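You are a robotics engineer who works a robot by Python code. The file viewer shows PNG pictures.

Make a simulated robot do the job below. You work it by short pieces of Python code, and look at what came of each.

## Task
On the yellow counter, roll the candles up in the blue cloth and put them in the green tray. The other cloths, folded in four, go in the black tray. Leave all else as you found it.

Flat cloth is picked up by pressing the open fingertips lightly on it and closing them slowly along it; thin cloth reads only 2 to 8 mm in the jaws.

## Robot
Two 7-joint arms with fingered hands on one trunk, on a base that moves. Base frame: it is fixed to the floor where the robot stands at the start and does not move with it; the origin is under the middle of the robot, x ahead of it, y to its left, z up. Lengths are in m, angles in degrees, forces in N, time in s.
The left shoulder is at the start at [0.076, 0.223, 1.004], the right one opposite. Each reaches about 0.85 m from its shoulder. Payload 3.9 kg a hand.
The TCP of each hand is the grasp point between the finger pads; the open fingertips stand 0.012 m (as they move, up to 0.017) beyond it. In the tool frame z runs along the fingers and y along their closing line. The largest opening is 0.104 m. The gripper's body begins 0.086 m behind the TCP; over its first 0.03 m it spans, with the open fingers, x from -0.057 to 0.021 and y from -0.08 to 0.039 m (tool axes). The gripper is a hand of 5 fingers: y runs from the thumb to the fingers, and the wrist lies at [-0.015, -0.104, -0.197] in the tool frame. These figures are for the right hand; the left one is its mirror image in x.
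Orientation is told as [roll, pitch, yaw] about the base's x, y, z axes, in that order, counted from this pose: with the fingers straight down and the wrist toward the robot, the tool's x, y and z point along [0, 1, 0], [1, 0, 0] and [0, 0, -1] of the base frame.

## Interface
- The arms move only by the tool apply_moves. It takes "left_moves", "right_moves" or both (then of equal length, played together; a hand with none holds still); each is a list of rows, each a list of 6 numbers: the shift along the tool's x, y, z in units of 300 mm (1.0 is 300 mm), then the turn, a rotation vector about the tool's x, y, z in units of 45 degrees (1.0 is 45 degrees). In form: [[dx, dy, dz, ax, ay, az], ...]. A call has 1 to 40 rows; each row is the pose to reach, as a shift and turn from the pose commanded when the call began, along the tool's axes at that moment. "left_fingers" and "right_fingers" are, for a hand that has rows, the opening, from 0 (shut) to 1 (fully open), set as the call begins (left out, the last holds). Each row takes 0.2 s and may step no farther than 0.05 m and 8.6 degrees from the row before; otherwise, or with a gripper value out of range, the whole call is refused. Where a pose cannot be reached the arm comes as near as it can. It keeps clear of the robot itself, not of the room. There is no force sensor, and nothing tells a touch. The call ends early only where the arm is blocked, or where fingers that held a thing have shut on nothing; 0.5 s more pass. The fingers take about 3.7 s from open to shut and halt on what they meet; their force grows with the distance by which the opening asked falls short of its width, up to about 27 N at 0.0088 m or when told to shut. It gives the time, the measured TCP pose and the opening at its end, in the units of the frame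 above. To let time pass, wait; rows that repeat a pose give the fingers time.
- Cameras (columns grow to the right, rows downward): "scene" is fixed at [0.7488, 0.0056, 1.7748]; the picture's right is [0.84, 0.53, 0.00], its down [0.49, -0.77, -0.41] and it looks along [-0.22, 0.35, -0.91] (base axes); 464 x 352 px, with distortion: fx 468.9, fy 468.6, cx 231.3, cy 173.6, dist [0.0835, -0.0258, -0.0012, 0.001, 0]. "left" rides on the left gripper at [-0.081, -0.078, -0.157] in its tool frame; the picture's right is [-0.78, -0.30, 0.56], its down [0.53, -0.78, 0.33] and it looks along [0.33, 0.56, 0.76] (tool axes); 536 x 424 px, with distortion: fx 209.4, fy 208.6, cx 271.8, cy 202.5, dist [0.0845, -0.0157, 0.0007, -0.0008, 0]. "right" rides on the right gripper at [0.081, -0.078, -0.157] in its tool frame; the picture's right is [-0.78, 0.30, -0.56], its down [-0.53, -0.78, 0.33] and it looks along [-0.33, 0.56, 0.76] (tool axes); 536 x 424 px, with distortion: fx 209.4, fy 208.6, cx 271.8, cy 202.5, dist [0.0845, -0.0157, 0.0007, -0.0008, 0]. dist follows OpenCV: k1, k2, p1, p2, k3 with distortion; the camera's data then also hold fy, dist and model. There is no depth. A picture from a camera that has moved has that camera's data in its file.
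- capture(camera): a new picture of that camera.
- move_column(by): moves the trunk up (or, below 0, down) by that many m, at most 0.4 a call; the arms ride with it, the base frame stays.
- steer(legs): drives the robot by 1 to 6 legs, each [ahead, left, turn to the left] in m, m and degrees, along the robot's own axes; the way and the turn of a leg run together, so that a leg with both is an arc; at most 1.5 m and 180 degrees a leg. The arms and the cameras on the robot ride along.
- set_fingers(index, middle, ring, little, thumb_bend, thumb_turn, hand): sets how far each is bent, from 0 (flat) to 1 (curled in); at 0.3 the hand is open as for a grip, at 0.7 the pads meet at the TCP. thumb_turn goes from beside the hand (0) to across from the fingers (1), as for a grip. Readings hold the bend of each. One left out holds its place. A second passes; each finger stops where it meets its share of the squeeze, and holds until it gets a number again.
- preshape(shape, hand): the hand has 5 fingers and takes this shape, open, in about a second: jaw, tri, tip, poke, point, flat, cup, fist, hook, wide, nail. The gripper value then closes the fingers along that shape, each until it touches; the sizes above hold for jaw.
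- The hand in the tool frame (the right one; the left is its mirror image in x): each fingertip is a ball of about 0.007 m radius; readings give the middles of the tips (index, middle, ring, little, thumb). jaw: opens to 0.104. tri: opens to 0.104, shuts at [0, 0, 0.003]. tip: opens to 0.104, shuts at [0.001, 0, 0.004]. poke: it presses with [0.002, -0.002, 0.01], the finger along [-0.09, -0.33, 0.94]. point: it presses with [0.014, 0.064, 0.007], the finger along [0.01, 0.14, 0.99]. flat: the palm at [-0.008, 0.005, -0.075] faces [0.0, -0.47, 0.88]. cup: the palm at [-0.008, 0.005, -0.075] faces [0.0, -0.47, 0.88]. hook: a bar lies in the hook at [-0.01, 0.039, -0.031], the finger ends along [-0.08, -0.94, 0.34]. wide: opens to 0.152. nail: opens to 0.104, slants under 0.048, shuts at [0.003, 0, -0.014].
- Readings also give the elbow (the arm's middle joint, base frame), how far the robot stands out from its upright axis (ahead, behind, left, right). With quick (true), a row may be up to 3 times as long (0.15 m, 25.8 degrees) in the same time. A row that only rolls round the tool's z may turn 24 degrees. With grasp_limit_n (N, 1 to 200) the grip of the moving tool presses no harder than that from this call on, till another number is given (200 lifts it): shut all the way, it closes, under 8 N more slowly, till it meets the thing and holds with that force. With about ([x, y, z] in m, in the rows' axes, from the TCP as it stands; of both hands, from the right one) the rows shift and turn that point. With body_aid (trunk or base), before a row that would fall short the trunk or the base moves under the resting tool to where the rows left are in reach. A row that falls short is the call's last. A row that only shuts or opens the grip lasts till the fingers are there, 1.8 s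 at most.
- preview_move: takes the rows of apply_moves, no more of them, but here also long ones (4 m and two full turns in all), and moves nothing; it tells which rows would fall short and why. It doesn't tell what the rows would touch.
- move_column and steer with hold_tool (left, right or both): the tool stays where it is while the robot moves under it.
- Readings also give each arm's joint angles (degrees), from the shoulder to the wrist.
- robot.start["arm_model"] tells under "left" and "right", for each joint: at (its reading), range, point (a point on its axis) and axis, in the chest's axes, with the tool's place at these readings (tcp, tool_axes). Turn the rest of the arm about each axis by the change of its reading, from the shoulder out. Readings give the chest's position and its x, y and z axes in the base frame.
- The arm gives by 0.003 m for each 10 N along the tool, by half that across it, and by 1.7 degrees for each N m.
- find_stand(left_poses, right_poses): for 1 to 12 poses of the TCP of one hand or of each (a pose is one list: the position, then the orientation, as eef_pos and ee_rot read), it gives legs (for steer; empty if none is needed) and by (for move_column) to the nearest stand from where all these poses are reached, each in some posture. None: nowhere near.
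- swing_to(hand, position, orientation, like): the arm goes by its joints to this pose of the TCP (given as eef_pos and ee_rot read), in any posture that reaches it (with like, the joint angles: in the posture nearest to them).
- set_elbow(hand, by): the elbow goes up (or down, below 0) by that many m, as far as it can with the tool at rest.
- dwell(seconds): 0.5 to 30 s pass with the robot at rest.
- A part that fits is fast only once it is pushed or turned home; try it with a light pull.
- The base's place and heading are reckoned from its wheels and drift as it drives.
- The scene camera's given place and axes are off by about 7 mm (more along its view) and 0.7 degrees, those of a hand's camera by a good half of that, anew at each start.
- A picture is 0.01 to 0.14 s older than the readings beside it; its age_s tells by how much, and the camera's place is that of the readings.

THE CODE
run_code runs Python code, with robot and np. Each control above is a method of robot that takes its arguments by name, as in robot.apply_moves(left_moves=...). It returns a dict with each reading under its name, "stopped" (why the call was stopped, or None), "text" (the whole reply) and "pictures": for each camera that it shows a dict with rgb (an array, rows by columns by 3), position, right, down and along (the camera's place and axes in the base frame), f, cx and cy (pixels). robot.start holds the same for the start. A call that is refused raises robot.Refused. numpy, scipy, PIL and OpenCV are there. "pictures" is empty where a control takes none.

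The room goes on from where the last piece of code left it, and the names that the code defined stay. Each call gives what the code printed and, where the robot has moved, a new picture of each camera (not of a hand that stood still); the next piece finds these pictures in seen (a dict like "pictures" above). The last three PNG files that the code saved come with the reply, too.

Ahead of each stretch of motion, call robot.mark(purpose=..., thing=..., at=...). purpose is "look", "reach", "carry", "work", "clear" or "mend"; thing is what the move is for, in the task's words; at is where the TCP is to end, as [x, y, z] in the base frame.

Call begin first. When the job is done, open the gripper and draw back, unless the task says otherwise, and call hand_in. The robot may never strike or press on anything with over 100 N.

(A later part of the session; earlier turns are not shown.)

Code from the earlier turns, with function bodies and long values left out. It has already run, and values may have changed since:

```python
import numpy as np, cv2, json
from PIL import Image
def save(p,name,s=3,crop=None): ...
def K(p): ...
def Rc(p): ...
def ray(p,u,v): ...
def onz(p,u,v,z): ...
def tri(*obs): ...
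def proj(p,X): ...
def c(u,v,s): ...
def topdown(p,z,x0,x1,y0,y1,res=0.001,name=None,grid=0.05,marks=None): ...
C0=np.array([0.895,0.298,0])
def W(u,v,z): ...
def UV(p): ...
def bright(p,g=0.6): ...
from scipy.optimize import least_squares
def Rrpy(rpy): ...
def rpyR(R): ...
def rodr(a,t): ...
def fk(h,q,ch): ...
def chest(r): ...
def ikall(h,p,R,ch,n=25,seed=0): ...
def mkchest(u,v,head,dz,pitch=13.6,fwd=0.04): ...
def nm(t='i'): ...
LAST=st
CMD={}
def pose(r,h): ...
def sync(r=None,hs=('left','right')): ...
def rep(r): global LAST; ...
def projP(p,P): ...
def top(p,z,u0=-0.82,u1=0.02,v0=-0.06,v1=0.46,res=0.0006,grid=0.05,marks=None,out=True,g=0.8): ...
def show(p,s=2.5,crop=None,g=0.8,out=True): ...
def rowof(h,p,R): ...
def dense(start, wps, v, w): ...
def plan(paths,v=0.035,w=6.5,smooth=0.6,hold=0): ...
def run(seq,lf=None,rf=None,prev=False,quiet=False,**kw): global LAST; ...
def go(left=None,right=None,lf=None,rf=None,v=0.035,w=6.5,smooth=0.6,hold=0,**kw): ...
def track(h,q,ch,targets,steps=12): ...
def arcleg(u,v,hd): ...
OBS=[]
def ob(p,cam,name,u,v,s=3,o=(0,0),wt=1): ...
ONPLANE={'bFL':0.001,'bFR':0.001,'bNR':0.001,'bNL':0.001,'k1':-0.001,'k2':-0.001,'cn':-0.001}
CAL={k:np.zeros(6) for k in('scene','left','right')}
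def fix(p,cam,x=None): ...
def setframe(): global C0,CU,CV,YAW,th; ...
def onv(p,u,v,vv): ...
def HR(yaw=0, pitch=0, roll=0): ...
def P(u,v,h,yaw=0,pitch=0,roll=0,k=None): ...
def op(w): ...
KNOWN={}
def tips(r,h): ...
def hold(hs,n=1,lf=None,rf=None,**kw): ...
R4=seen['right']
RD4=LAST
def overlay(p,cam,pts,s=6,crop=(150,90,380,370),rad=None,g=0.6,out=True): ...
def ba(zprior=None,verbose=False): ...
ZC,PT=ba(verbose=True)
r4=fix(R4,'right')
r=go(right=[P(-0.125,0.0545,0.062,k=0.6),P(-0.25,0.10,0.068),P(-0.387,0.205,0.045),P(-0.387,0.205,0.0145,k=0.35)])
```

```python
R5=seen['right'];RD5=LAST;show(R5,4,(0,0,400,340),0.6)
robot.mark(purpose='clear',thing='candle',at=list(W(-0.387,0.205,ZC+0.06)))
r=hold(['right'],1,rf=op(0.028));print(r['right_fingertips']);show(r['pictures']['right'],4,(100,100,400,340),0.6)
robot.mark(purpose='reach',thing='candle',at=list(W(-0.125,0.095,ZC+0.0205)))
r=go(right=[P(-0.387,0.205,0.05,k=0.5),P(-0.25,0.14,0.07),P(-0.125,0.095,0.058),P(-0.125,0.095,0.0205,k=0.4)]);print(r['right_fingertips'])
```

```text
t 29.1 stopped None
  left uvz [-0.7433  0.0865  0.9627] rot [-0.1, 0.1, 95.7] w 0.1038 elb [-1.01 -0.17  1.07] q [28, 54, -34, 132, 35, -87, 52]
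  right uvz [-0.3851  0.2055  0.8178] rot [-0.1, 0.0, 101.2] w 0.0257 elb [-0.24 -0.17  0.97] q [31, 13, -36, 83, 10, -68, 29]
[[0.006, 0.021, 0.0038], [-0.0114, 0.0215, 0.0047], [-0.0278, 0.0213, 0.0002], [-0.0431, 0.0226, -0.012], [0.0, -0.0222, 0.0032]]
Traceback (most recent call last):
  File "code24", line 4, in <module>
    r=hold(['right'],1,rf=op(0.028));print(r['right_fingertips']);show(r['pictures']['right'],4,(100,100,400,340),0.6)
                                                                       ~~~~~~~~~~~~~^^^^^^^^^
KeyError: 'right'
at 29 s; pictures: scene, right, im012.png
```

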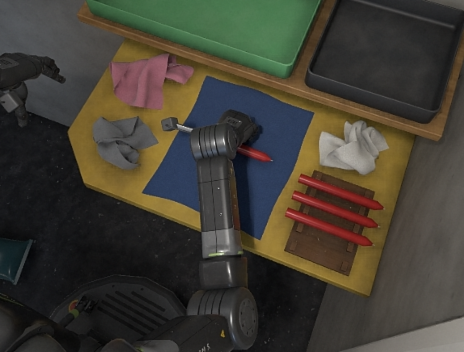

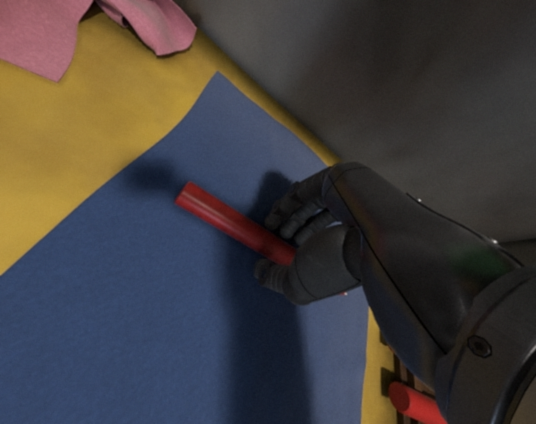

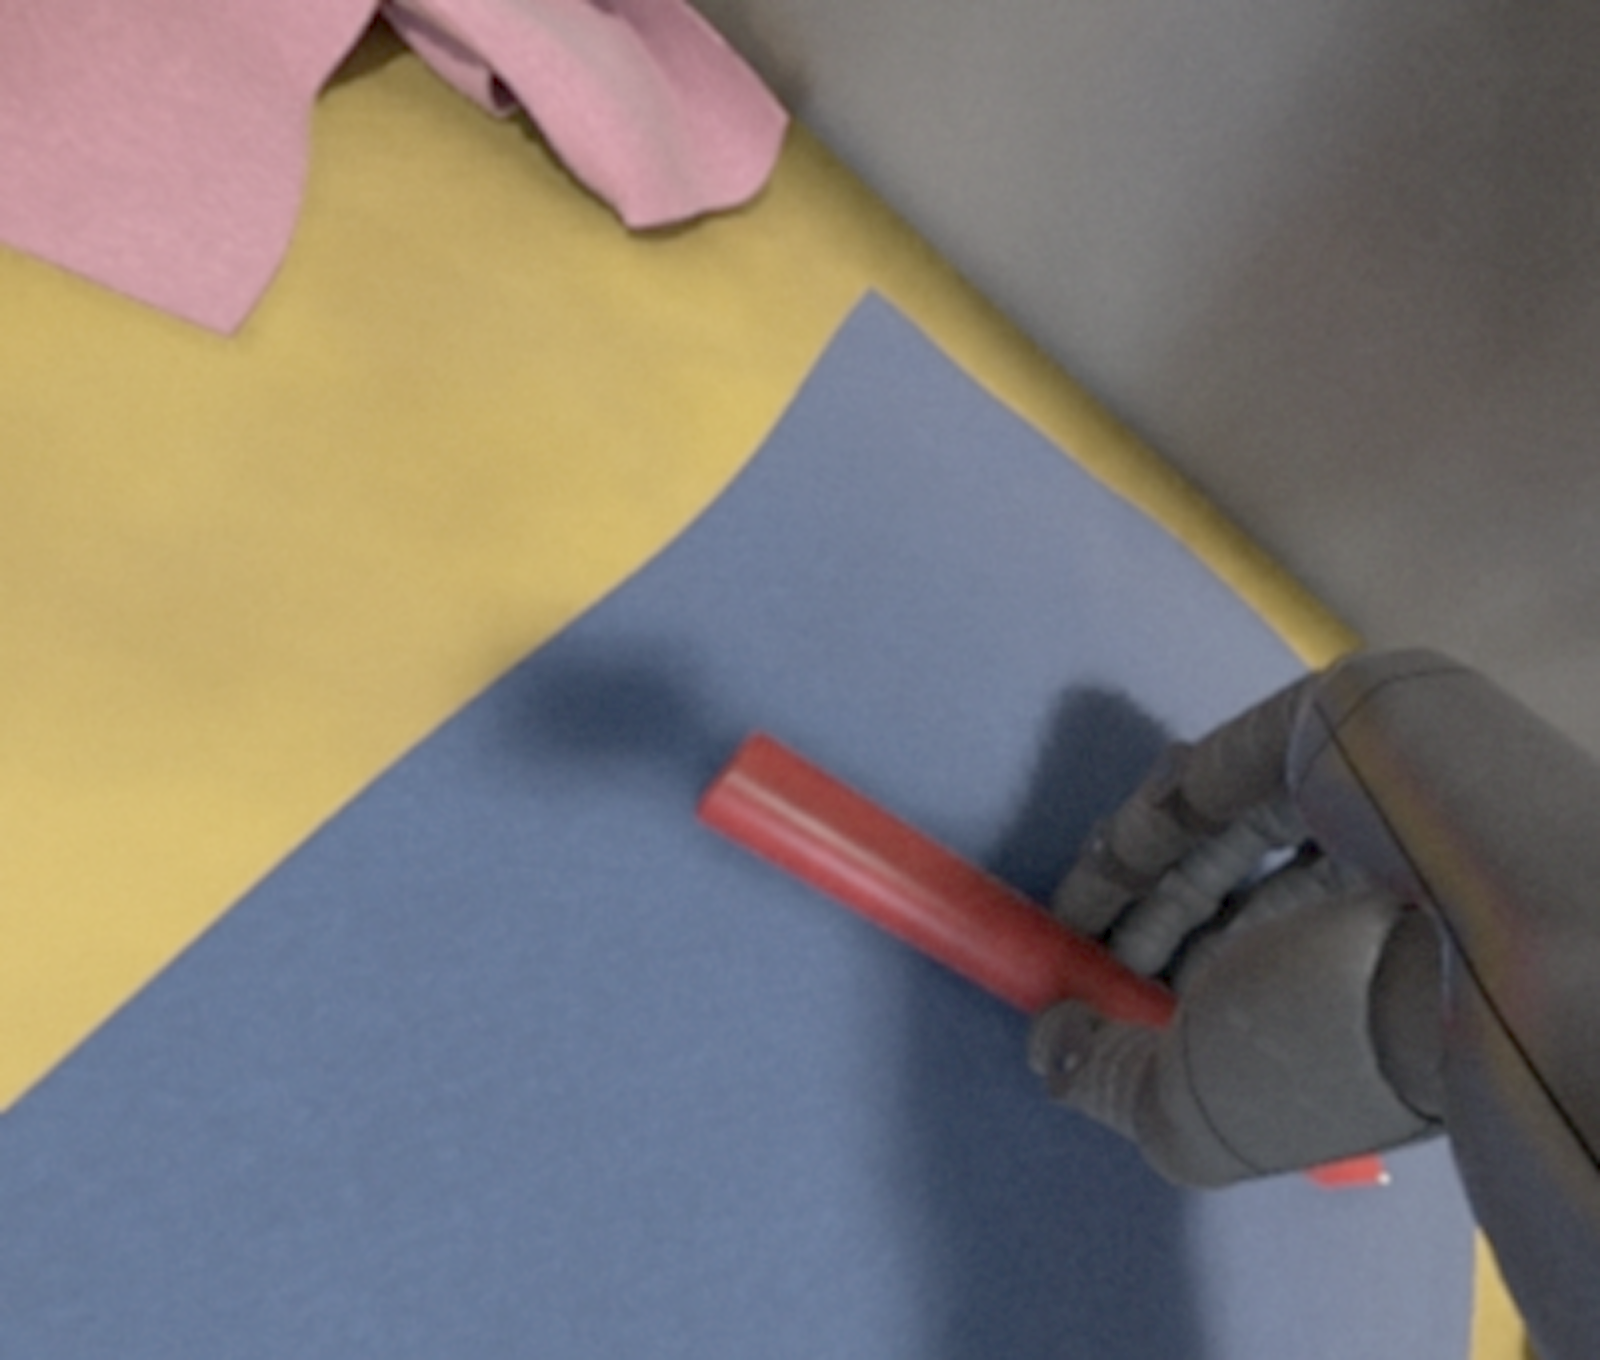

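```python
ob(R5,'right','bFL',872,286,s=4);ob(R5,'right','pk',233,337,s=4)
robot.mark(purpose='reach',thing='candle',at=list(W(-0.125,0.095,ZC+0.0215)))
r=go(right=[P(-0.387,0.205,0.05,k=0.5),P(-0.25,0.14,0.07),P(-0.125,0.095,0.058),P(-0.125,0.095,0.0215,k=0.4)],rf=op(0.030));print(r['right_fingertips'])
r=hold(['right'],1,rf=0,grasp_limit_n=9);print(r['right_fingertips'])
```

```text
t 33.0 stopped None
  left uvz [-0.7422  0.0857  0.9632] rot [0.0, 0.0, 95.7] w 0.1038 elb [-1.01 -0.17  1.07] q [28, 54, -34, 132, 35, -87, 52]
  right uvz [-0.1231  0.0949  0.8251] rot [0.0, -0.2, 101.1] w 0.0279 elb [-0.09 -0.31  1.02] q [9, 46, -12, 96, 41, -57, 9]
[[0.0054, 0.0219, 0.0024], [-0.011, 0.0222, 0.004], [-0.0283, 0.0226, 0.0004], [-0.0417, 0.0246, -0.0117], [0.0, -0.0222, 0.0032]]
t 34.4 stopped None
  left uvz [-0.7422  0.0856  0.9632] rot [0.0, 0.0, 95.7] w 0.1038 elb [-1.01 -0.17  1.07] q [28, 54, -34, 132, 35, -87, 52]
  right uvz [-0.1233  0.0949  0.8257] rot [0.0, -0.2, 101.2] w 0.0143 elb [-0.09 -0.31  1.02] q [9, 46, -12, 96, 41, -57, 9]
[[0.0055, 0.0149, 0.0047], [-0.0111, 0.0162, 0.0038], [-0.027, 0.0139, 0.0004], [-0.0433, 0.0126, -0.0124], [-0.0003, -0.0146, 0.0035]]
at 34 s; pictures: scene, right
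```

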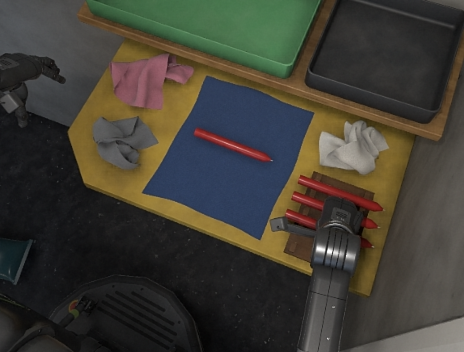

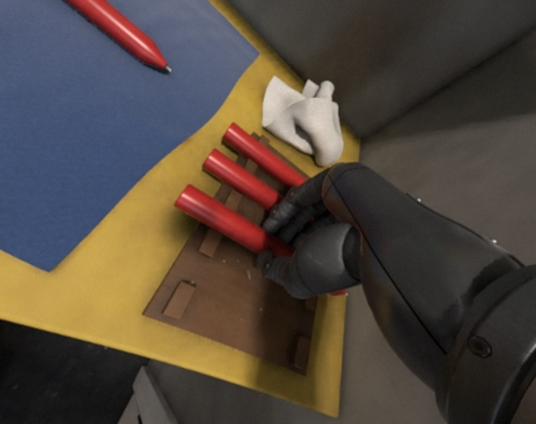

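```python
print(LAST['stands out'],UV(LAST['robot x, y, heading'][:2]+[0]))
s=fix(seen['scene'],'scene');im=top(s,ZC+0.011,-0.56,-0.2,0.1,0.3,0.0004,0.02)
robot.mark(purpose='carry',thing='candle',at=list(W(-0.387,0.167,ZC+0.0145)))
r=rep(robot.set_elbow(hand='right',by=-0.05));print(r['stands out'])
def redv(p,u=-0.33):
    im=top(p,ZC+0.011,u-0.01,u+0.01,0.0,0.4,0.0005,None,out=False,g=1).astype(float)
    m=((im[...,0]>1.6*im[...,1])&(im[...,0]>1.5*im[...,2])).mean(1)>0.5
    d=np.diff(np.r_[0,m,0].astype(int));a=np.where(d==1)[0];b=np.where(d==-1)[0]
    return [(round(0.4-(i+j)/2*0.0005,4),round((j-i)*0.0005,4)) for i,j in zip(a,b)]
print(redv(s,-0.45),redv(s,-0.33))
```

```text
[0.52, 0.33, 0.56, 0.53] [-0.5452 -0.336   0.    ]
t 35.4 stopped None
  left uvz [-0.7426  0.0857  0.963 ] rot [-0.1, 0.0, 95.7] w 0.1038 elb [-1.01 -0.17  1.07] q [28, 54, -34, 132, 35, -87, 52]
  right uvz [-0.1239  0.0949  0.8254] rot [0.1, -0.2, 101.2] w 0.0139 elb [-0.14 -0.31  0.97] q [7, 34, 1, 96, 36, -66, -3]
[0.52, 0.33, 0.56, 0.47]
[(np.float64(0.2062), np.float64(0.0225))] [(np.float64(0.2028), np.float64(0.0225))]
at 35 s; pictures: scene, top013.png
```

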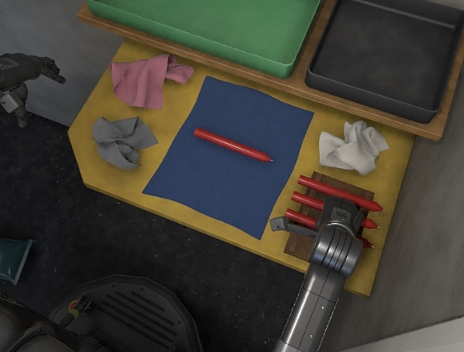

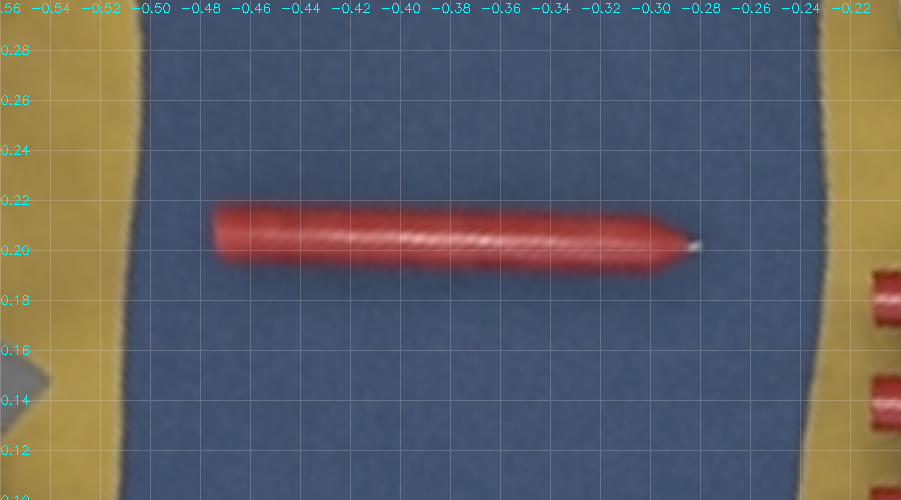

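```python
def place_and_next(vfrom,vto,vnext):
    robot.mark(purpose='carry',thing='candle',at=list(W(-0.384,vto,ZC+0.0145)))
    r=go(right=[P(-0.125,vfrom,0.062,k=0.6),P(-0.25,(vfrom+vto)/2,0.068),P(-0.384,vto,0.048),P(-0.384,vto,0.0145,k=0.35)])
    assert r['right_gripper_width']>0.01
    robot.mark(purpose='clear',thing='candle',at=list(W(-0.384,vto,ZC+0.05)))
    r=hold(['right'],1,rf=op(0.027),quiet=True)
    if vnext is None: return
    r=rep(robot.set_elbow(hand='right',by=-0.04))
    robot.mark(purpose='reach',thing='candle',at=list(W(-0.125,vnext,ZC+0.0215)))
    r=go(right=[P(-0.384,vto,0.05,k=0.5),P(-0.25,(vnext+vto)/2,0.07),P(-0.125,vnext,0.058),P(-0.125,vnext,0.0215,k=0.4)],rf=op(0.030));print(r['stands out'])
    r=hold(['right'],1,rf=0,grasp_limit_n=9)
place_and_next(0.095,0.165,0.137)
```

```text
t 38.7 stopped None
  left uvz [-0.7434  0.0854  0.9631] rot [-0.1, 0.0, 95.7] w 0.1038 elb [-1.01 -0.17  1.07] q [28, 54, -34, 132, 35, -87, 52]
  right uvz [-0.3832  0.1666  0.8233] rot [-0.1, -0.5, 101.1] w 0.013 elb [-0.24 -0.21  0.95] q [24, 13, -31, 93, 7, -72, 27]
t 41.2 stopped None
  left uvz [-0.7431  0.086   0.9629] rot [-0.1, 0.0, 95.7] w 0.1038 elb [-1.01 -0.17  1.07] q [28, 54, -34, 132, 35, -87, 52]
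  right uvz [-0.3831  0.1654  0.8174] rot [-0.1, 0.0, 101.3] w 0.0264 elb [-0.29 -0.22  0.94] q [19, 4, -20, 92, 1, -73, 15]
t 44.4 stopped None
  left uvz [-0.7423  0.0859  0.9632] rot [0.0, 0.0, 95.7] w 0.1038 elb [-1.01 -0.17  1.07] q [28, 54, -34, 132, 35, -87, 52]
  right uvz [-0.123   0.1374  0.8262] rot [0.1, -0.2, 101.2] w 0.0288 elb [-0.13 -0.27  0.98] q [16, 34, -6, 87, 36, -63, -2]
[0.57, 0.33, 0.56, 0.47]
t 45.9 stopped None
  left uvz [-0.7423  0.0859  0.9631] rot [0.0, 0.0, 95.7] w 0.1038 elb [-1.01 -0.17  1.07] q [28, 54, -34, 132, 35, -87, 52]
  right uvz [-0.1233  0.1373  0.8256] rot [0.1, -0.1, 101.3] w 0.0146 elb [-0.13 -0.27  0.98] q [16, 34, -6, 87, 36, -63, -2]
at 46 s; pictures: scene, right
```

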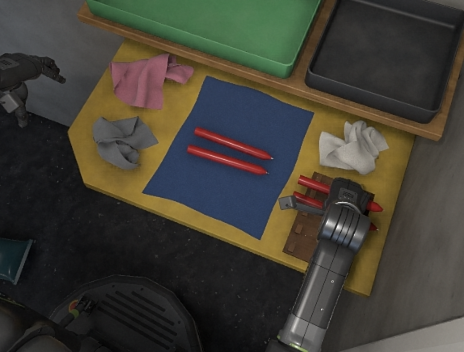

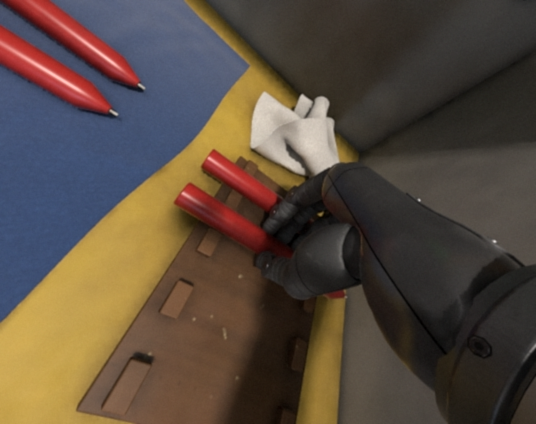

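```python
s=fix(seen['scene'],'scene');print(redv(s,-0.45),redv(s,-0.33));print(LAST['right_fingertips'])
show(seen['right'],4,(0,0,400,340),0.6);
```

```text
[(np.float64(0.209), np.float64(0.023)), (np.float64(0.1612), np.float64(0.0225))] [(np.float64(0.2072), np.float64(0.0225)), (np.float64(0.1668), np.float64(0.0225))]
[[0.0062, 0.0138, 0.0043], [-0.0114, 0.0154, 0.0044], [-0.0281, 0.0117, 0.0007], [-0.0417, 0.0116, -0.0122], [0.0006, -0.0153, 0.0032]]
at 46 s; pictures: im014.png
```

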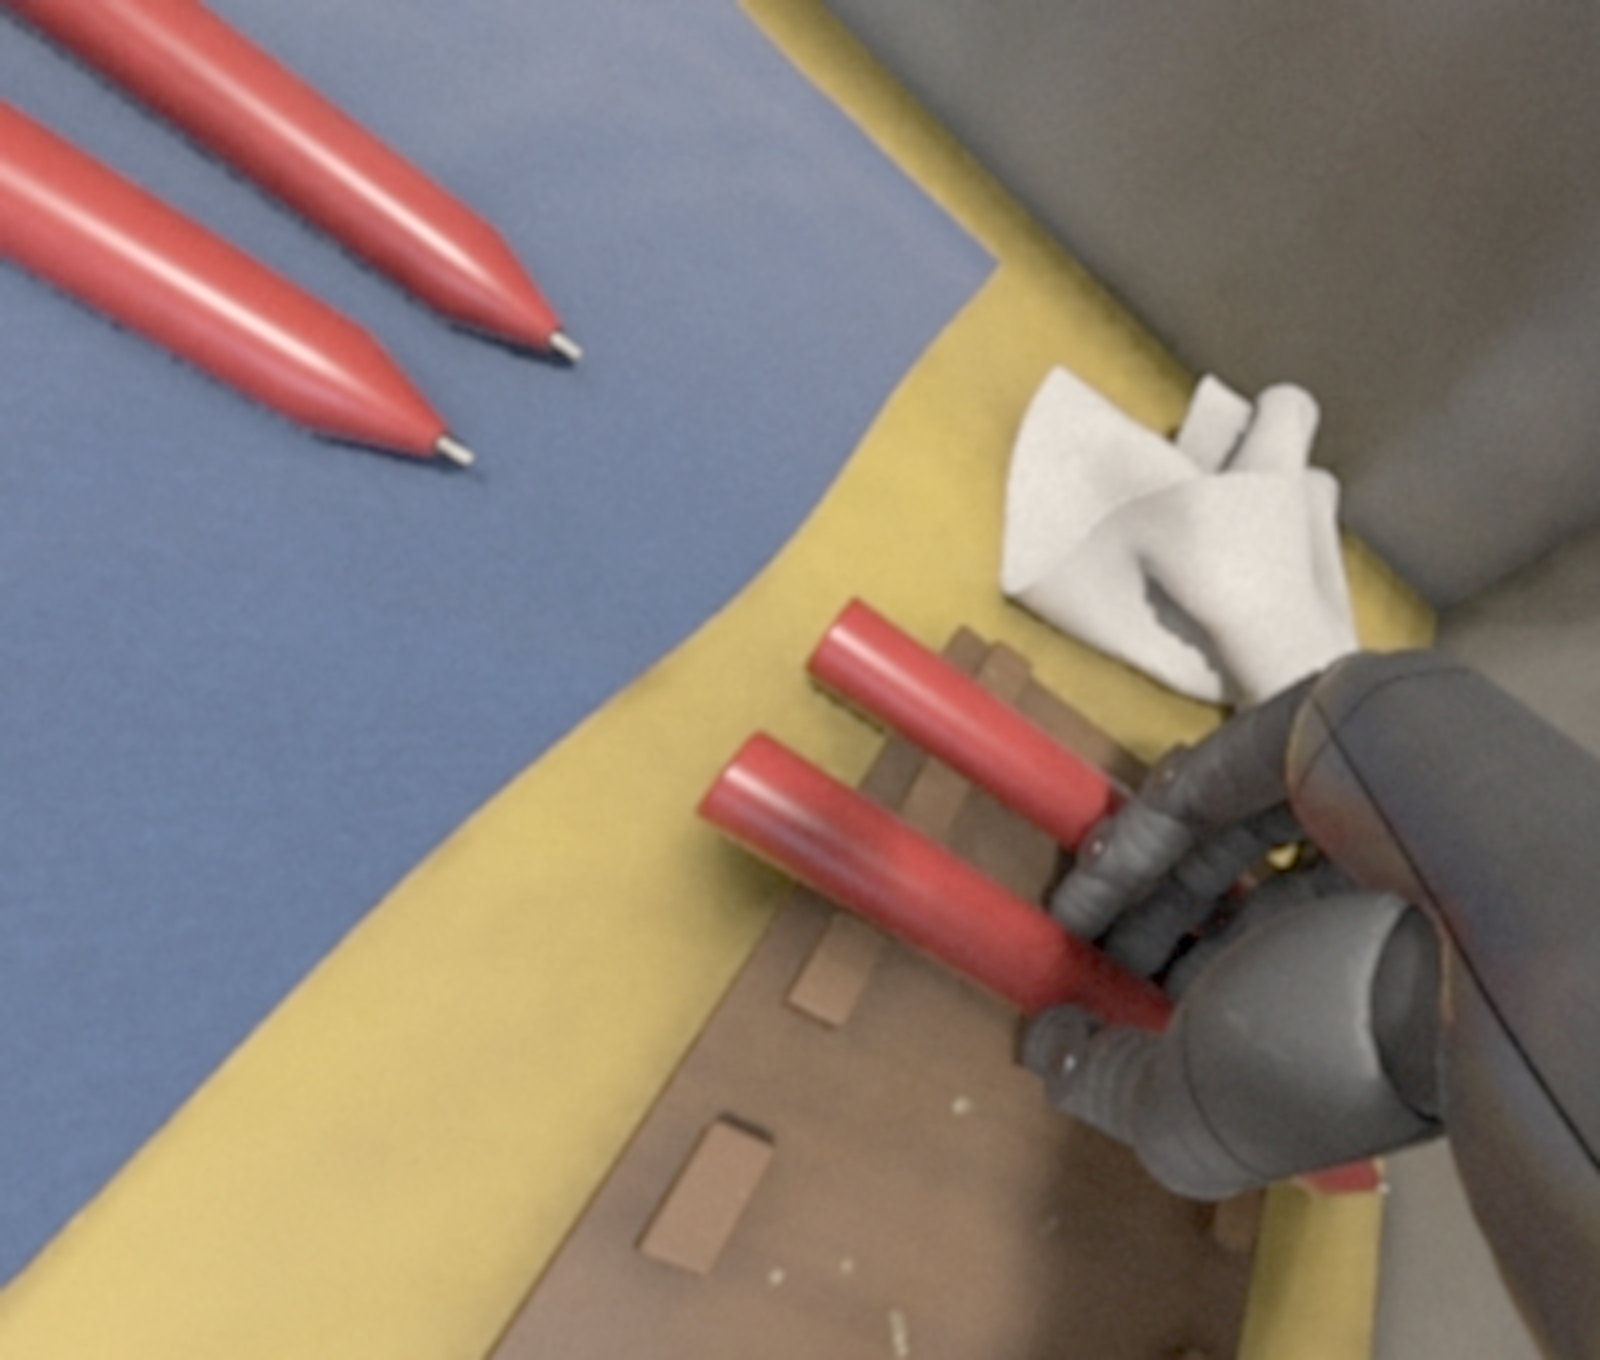

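```python
def place2(vfrom,vdown,vto,vnext):
    robot.mark(purpose='carry',thing='candle',at=list(W(-0.384,vto,ZC+0.0155)))
    r=go(right=[P(-0.125,vfrom,0.062,k=0.6),P(-0.25,(vfrom+vdown)/2,0.068),P(-0.384,vdown,0.048),P(-0.384,vdown,0.0185,k=0.35),P(-0.384,vto,0.0155,k=0.15)],grasp_limit_n=12)
    assert r['right_gripper_width']>0.01
    robot.mark(purpose='clear',thing='candle',at=list(W(-0.384,vto,ZC+0.05)))
    r=hold(['right'],1,rf=op(0.027),quiet=True)
    if vnext is None: return
    r=rep(robot.set_elbow(hand='right',by=-0.03))
    robot.mark(purpose='reach',thing='candle',at=list(W(-0.125,vnext,ZC+0.02)))
    r=go(right=[P(-0.384,vto,0.05,k=0.5),P(-0.25,(vnext+vto)/2,0.07),P(-0.125,vnext,0.058),P(-0.125,vnext,0.020,k=0.4)],rf=op(0.032));print(r['stands out'])
    r=hold(['right'],1,rf=0,grasp_limit_n=12)
place2(0.137,0.114,0.140,0.180)
```

```text
!! stopped in row 6 (right hand): the held thing left the tool; the commanded pose is now the measured one {'right': np.float64(0.1697858866023559)} time: 47.4
left_eef_pos: [0.1261, 0.2349, 0.9629]
left_ee_rot: [-0.1, 0.0, 95.7]
left_gripper_width: 0.1038
left_shape: jaw
left_bend: [0.3, 0.3, 0.3, 0.3, 0.3, 0.97]
left_fingertips: [[-0.0054, 0.0576, 0.0037], [0.0116, 0.0598, 0.0033], [0.0278, 0.0602, 0.0002], [0.042, 0.0569, -0.0183], [-0.0004, -0.0589, 0.002]]
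left_joint angles: [27.6, 54.3, -34.4, 131.8, 34.6, -86.7, 51.9]
left_elbow: [-0.089, -0.069, 1.071]
right_eef_pos: [0.6276, 0.3794, 0.87]
right_ee_rot: [-0.2, -0.1, 101.1]
right_grip
t 47.4 stopped stopped in row 6 (right hand): the held thing left the tool; the commanded pose is now the measured one
  left uvz [-0.7431  0.086   0.9629] rot [-0.1, 0.0, 95.7] w 0.1038 elb [-1.01 -0.17  1.07] q [28, 54, -34, 132, 35, -87, 52]
  right uvz [-0.2229  0.128   0.87  ] rot [-0.2, -0.1, 101.1] w 0.0 elb [-0.16 -0.26  0.97] q [16, 29, -12, 104, 26, -76, 12]
Traceback (most recent call last):
  File "code29", line 13, in <module>
    place2(0.137,0.114,0.140,0.180)
    ~~~~~~^^^^^^^^^^^^^^^^^^^^^^^^^
  File "code29", line 4, in place2
    r=go(right=[P(-0.125,vfrom,0.062,k=0.6),P(-0.25,(vfrom+vdown)/2,0.068),P(-0.384,vdown,0.048),P(-0.384,vdown,0.0185,k=0.35),P(-0.384,vto,0.0155,k=0.15)],grasp_limit_n=12)
  File "code9", line 55, in go
    return run(plan(paths,v,w,smooth,hold),lf,rf,**kw)
  File "code9", line 48, in run
    print('!!',r['stopped'],err,r['text'][:500]);rep(r);sync(r,tuple(seq));raise RuntimeError('short')
                                                                           ^^^^^^^^^^^^^^^^^^^^^^^^^^^
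RuntimeError: short
at 47 s; pictures: scene, right
```

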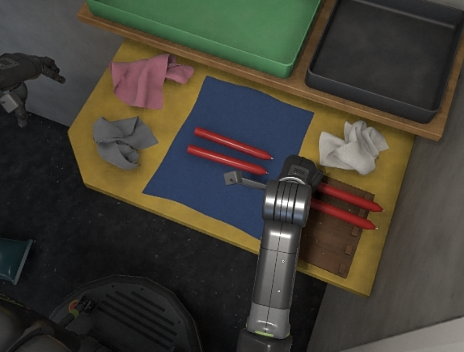

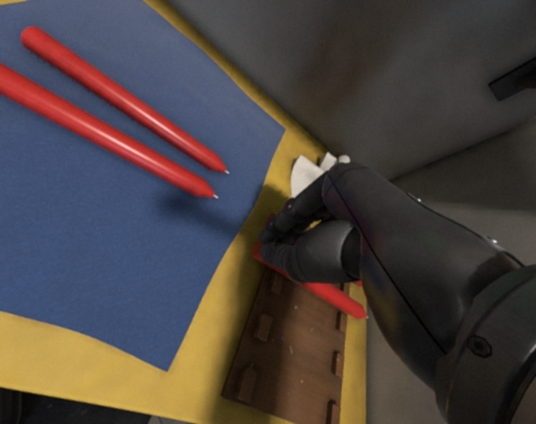

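```python
def intool(p,r,h,uv,y=0.001):
    P0,R=pose(r,h);o,d=ray(p,*uv);o=R.T@(o-P0);d=R.T@d;return o+d*(y-o[1])/d[1]
for tag,p in(('cal',fix(R4,'right')),('raw',R4)):
    print(tag,[intool(p,RD4,'right',np.array(c(*a,6))+[150,90]) for a in[(190,620),(1178,1218),(655,905)]])
R6=seen['right'];RD6=LAST
s=fix(seen['scene'],'scene');top(s,ZC+0.018,-0.3,0.02,-0.02,0.25,0.0004,0.02);show(R6,4,(0,0,420,424),0.6);
```

```text
cal [array([0.0878, 0.001 , 0.0095]), array([-0.1138,  0.001 ,  0.0147]), array([0.0085, 0.001 , 0.0141])]
raw [array([0.0853, 0.001 , 0.0108]), array([-0.1161,  0.001 ,  0.0132]), array([0.0055, 0.001 , 0.0143])]
at 47 s; pictures: top015.png, im016.png
```

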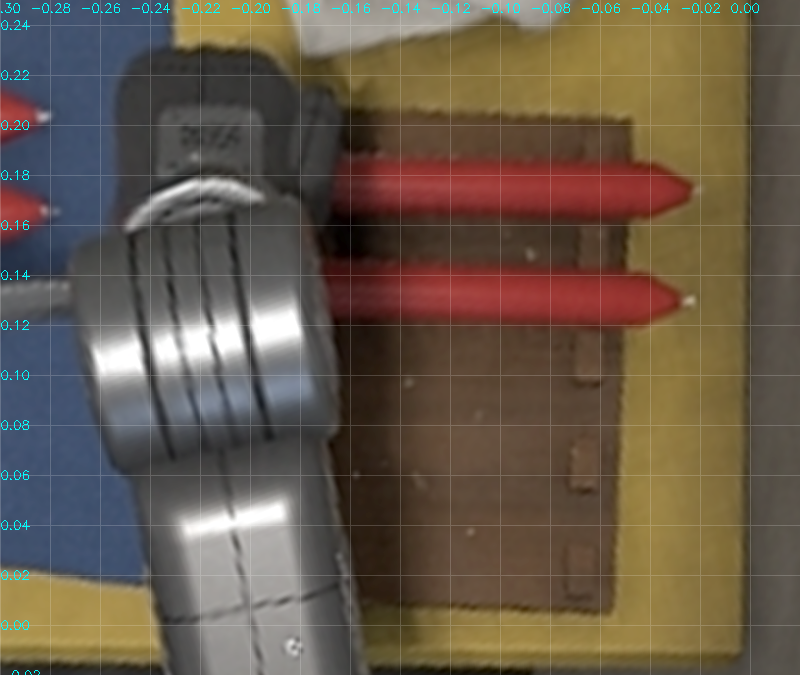

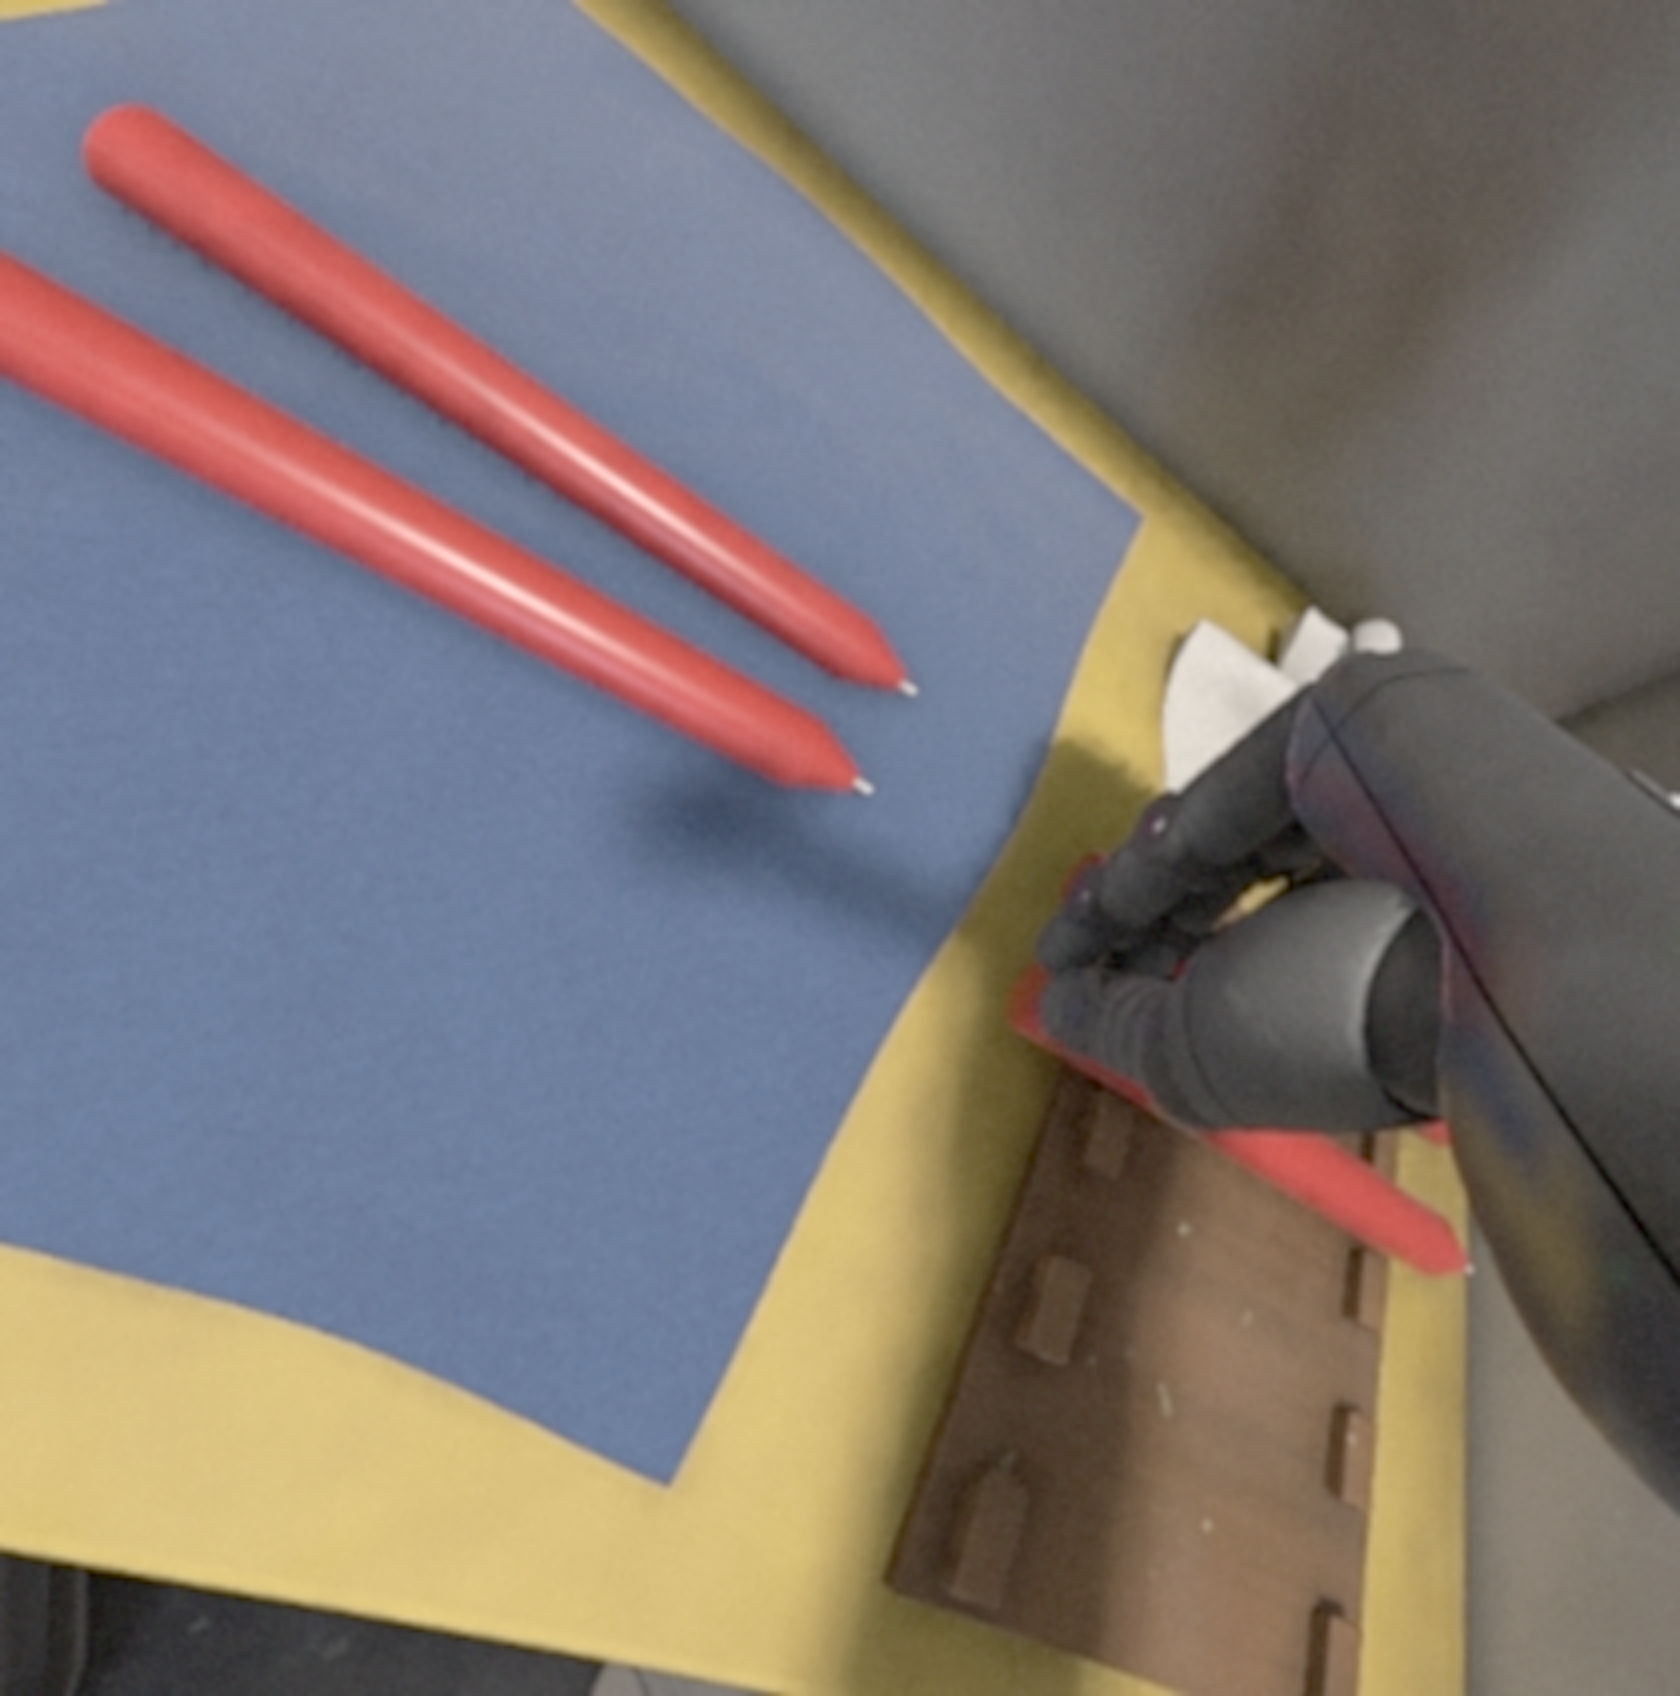

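```python
robot.mark(purpose='mend',thing='candle',at=list(W(-0.125,0.130,ZC+0.016)))
r=go(right=[P(-0.17,0.129,0.066,-1.5,-4,k=0.4),P(-0.125,0.129,0.05,-1.5,-8,k=0.5),P(-0.125,0.129,0.016,-1.5,-8,k=0.3)],rf=op(0.030));print(r['right_fingertips'],UV(CMD['right'][0]))
```

```text
t 50.1 stopped None
  left uvz [-0.7431  0.0851  0.9632] rot [-0.1, 0.0, 95.7] w 0.1038 elb [-1.01 -0.17  1.07] q [28, 54, -34, 132, 35, -87, 52]
  right uvz [-0.1242  0.1306  0.8241] rot [-0.2, 6.9, 100.1] w 0.0313 elb [-0.13 -0.25  0.99] q [20, 34, -9, 84, 36, -71, 0]
[[0.0061, 0.0219, 0.0036], [-0.011, 0.0216, 0.0025], [-0.028, 0.023, -0.0001], [-0.0414, 0.0241, -0.0115], [0.0002, -0.0238, 0.0028]] [-0.125   0.129   0.8182]
at 50 s; pictures: scene, right
```

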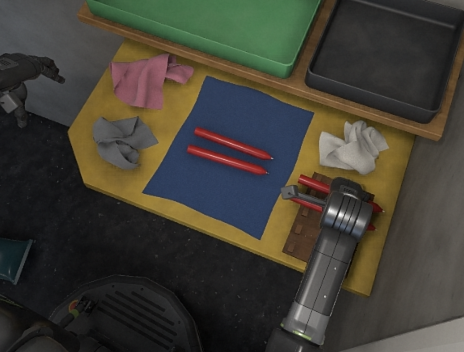

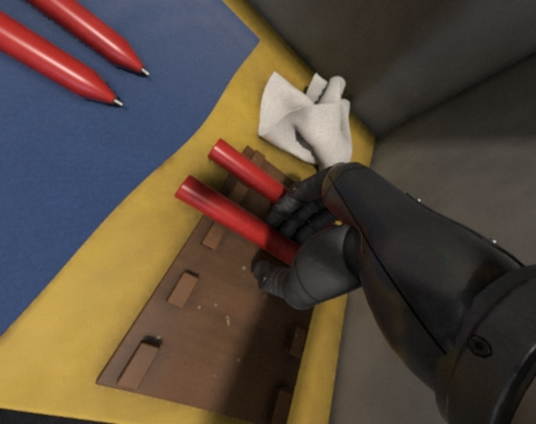

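```python
r=go(right=[P(-0.125,0.1305,0.017,-1.5,-10,k=0.3)],rf=0,grasp_limit_n=8,hold=3);print(r['right_fingertips'],UV(CMD['right'][0]),r['right_bend'])
p=robot.capture(camera='right')['pictures']['right'];overlay(p,'right',tips(LAST,'right'),rad=0.007,s=8,crop=(160,130,340,320));
```

```text
t 51.9 stopped None
  left uvz [-0.7431  0.0849  0.9634] rot [-0.1, 0.0, 95.7] w 0.1038 elb [-1.01 -0.17  1.07] q [28, 54, -34, 132, 35, -87, 52]
  right uvz [-0.1238  0.132   0.825 ] rot [-0.4, 8.8, 100.1] w 0.0183 elb [-0.13 -0.24  1.  ] q [22, 34, -10, 83, 36, -73, 0]
[[0.006, 0.0204, 0.0044], [-0.0108, 0.0183, 0.003], [-0.028, 0.0196, 0.0], [-0.0431, 0.0172, -0.0119], [0.0008, -0.0099, 0.0029]] [-0.125   0.1305  0.8192] [0.6, 0.61, 0.61, 0.63, 0.67, 1.0]
at 52 s; pictures: scene, right, i017.png
```

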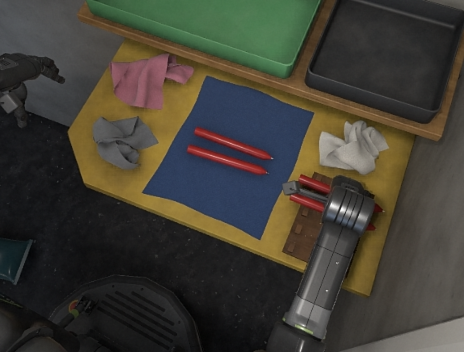

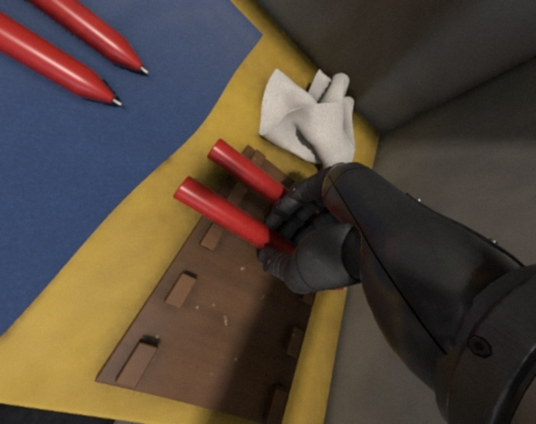

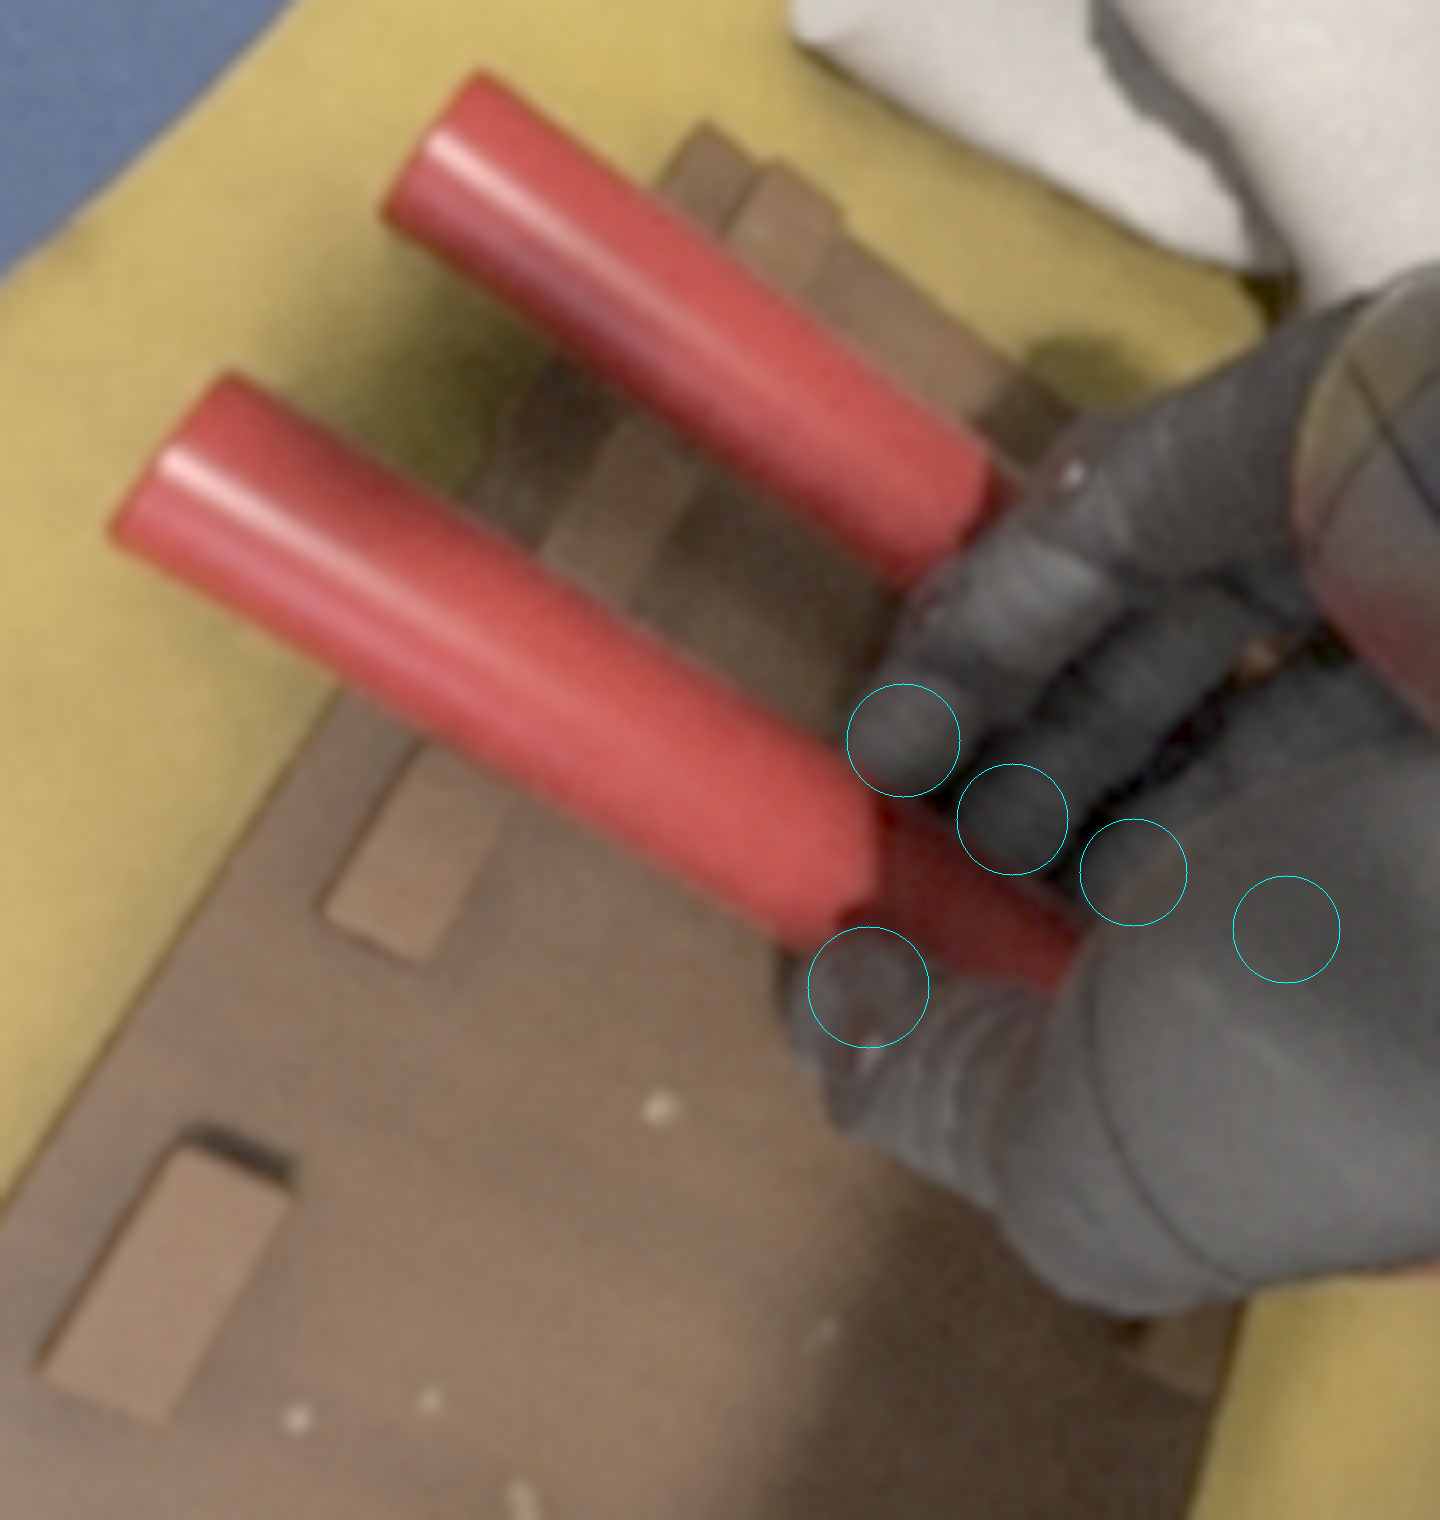

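```python
RA=seen['right'];RDA=LAST
robot.mark(purpose='carry',thing='candle',at=list(W(-0.384,0.14,ZC+0.0175)))
r=go(right=[P(-0.125,0.132,0.028,-1.5,-10,k=0.15),P(-0.125,0.130,0.055,-1.5,-10,k=0.3)]);print(r['right_fingertips'],UV(CMD['right'][0]),r['right_bend'])
p=robot.capture(camera='right')['pictures']['right'];overlay(p,'right',tips(LAST,'right'),rad=0.007,s=7,crop=(160,130,360,320));
```

```text
!! stopped in row 6 (right hand): the held thing left the tool; the commanded pose is now the measured one {'right': np.float64(0.0012230120112863931)} time: 53.8
left_eef_pos: [0.1269, 0.2351, 0.9631]
left_ee_rot: [0.0, 0.1, 95.7]
left_gripper_width: 0.1038
left_shape: jaw
left_bend: [0.3, 0.3, 0.3, 0.3, 0.3, 0.97]
left_fingertips: [[-0.0054, 0.0576, 0.0037], [0.0116, 0.0598, 0.0033], [0.0278, 0.0602, 0.0002], [0.042, 0.0569, -0.0183], [-0.0004, -0.0589, 0.002]]
left_joint angles: [27.6, 54.3, -34.4, 131.8, 34.6, -86.7, 52.0]
left_elbow: [-0.089, -0.069, 1.071]
right_eef_pos: [0.7243, 0.4008, 0.8568]
right_ee_rot: [-0.1, 10.0, 100.2]
right_gri
t 53.8 stopped stopped in row 6 (right hand): the held thing left the tool; the commanded pose is now the measured one
  left uvz [-0.7423  0.0861  0.9631] rot [0.0, 0.1, 95.7] w 0.1038 elb [-1.01 -0.17  1.07] q [28, 54, -34, 132, 35, -87, 52]
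  right uvz [-0.1239  0.1297  0.8568] rot [-0.1, 10.0, 100.2] w 0.0003 elb [-0.12 -0.24  1.  ] q [24, 35, -9, 86, 37, -79, 1]
Traceback (most recent call last):
  File "code33", line 4, in <module>
    r=go(right=[P(-0.125,0.132,0.028,-1.5,-10,k=0.15),P(-0.125,0.130,0.055,-1.5,-10,k=0.3)]);print(r['right_fingertips'],UV(CMD['right'][0]),r['right_bend'])
  File "code9", line 55, in go
    return run(plan(paths,v,w,smooth,hold),lf,rf,**kw)
  File "code9", line 48, in run
    print('!!',r['stopped'],err,r['text'][:500]);rep(r);sync(r,tuple(seq));raise RuntimeError('short')
                                                                           ^^^^^^^^^^^^^^^^^^^^^^^^^^^
RuntimeError: short
at 54 s; pictures: scene, right
```

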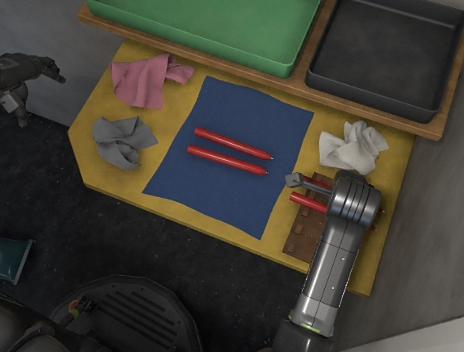

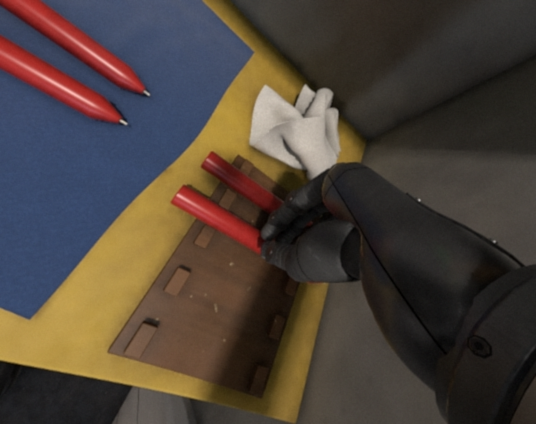

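```python
RB_=seen['right'];RDB=LAST
def intoolx(p,r,h,uv,x):
    P0,R=pose(r,h);o,d=ray(p,*uv);o=R.T@(o-P0);d=R.T@d;return o+d*(x-o[0])/d[0]
pa=fix(RA,'right')
for n_,a,x in[('tip',(905,740),0.006),('DIP',(935,605),0.014),('PIP',(1075,472),0.017),('thumb pin',(868,1045),0.010),('thumb joint',(1000,1110),0.0)]: print(n_,intoolx(pa,RDA,'right',np.array(c(*a,8))+[160,130],x))
a=top(fix(RB_,'right'),0.818,-0.26,0.02,0.0,0.25,0.0004,0.02,out=False);b=top(fix(seen['scene'],'scene'),0.818,-0.26,0.02,0.0,0.25,0.0004,0.02,out=False)
Image.fromarray(np.hstack([a,b])).save(nm())
```

```text
tip [0.006  0.0202 0.004 ]
DIP [ 0.014   0.0307 -0.0081]
PIP [ 0.017   0.035  -0.0358]
thumb pin [ 0.01   -0.0239 -0.0184]
thumb joint [ 0.     -0.0267 -0.0277]
at 54 s; pictures: i018.png
```

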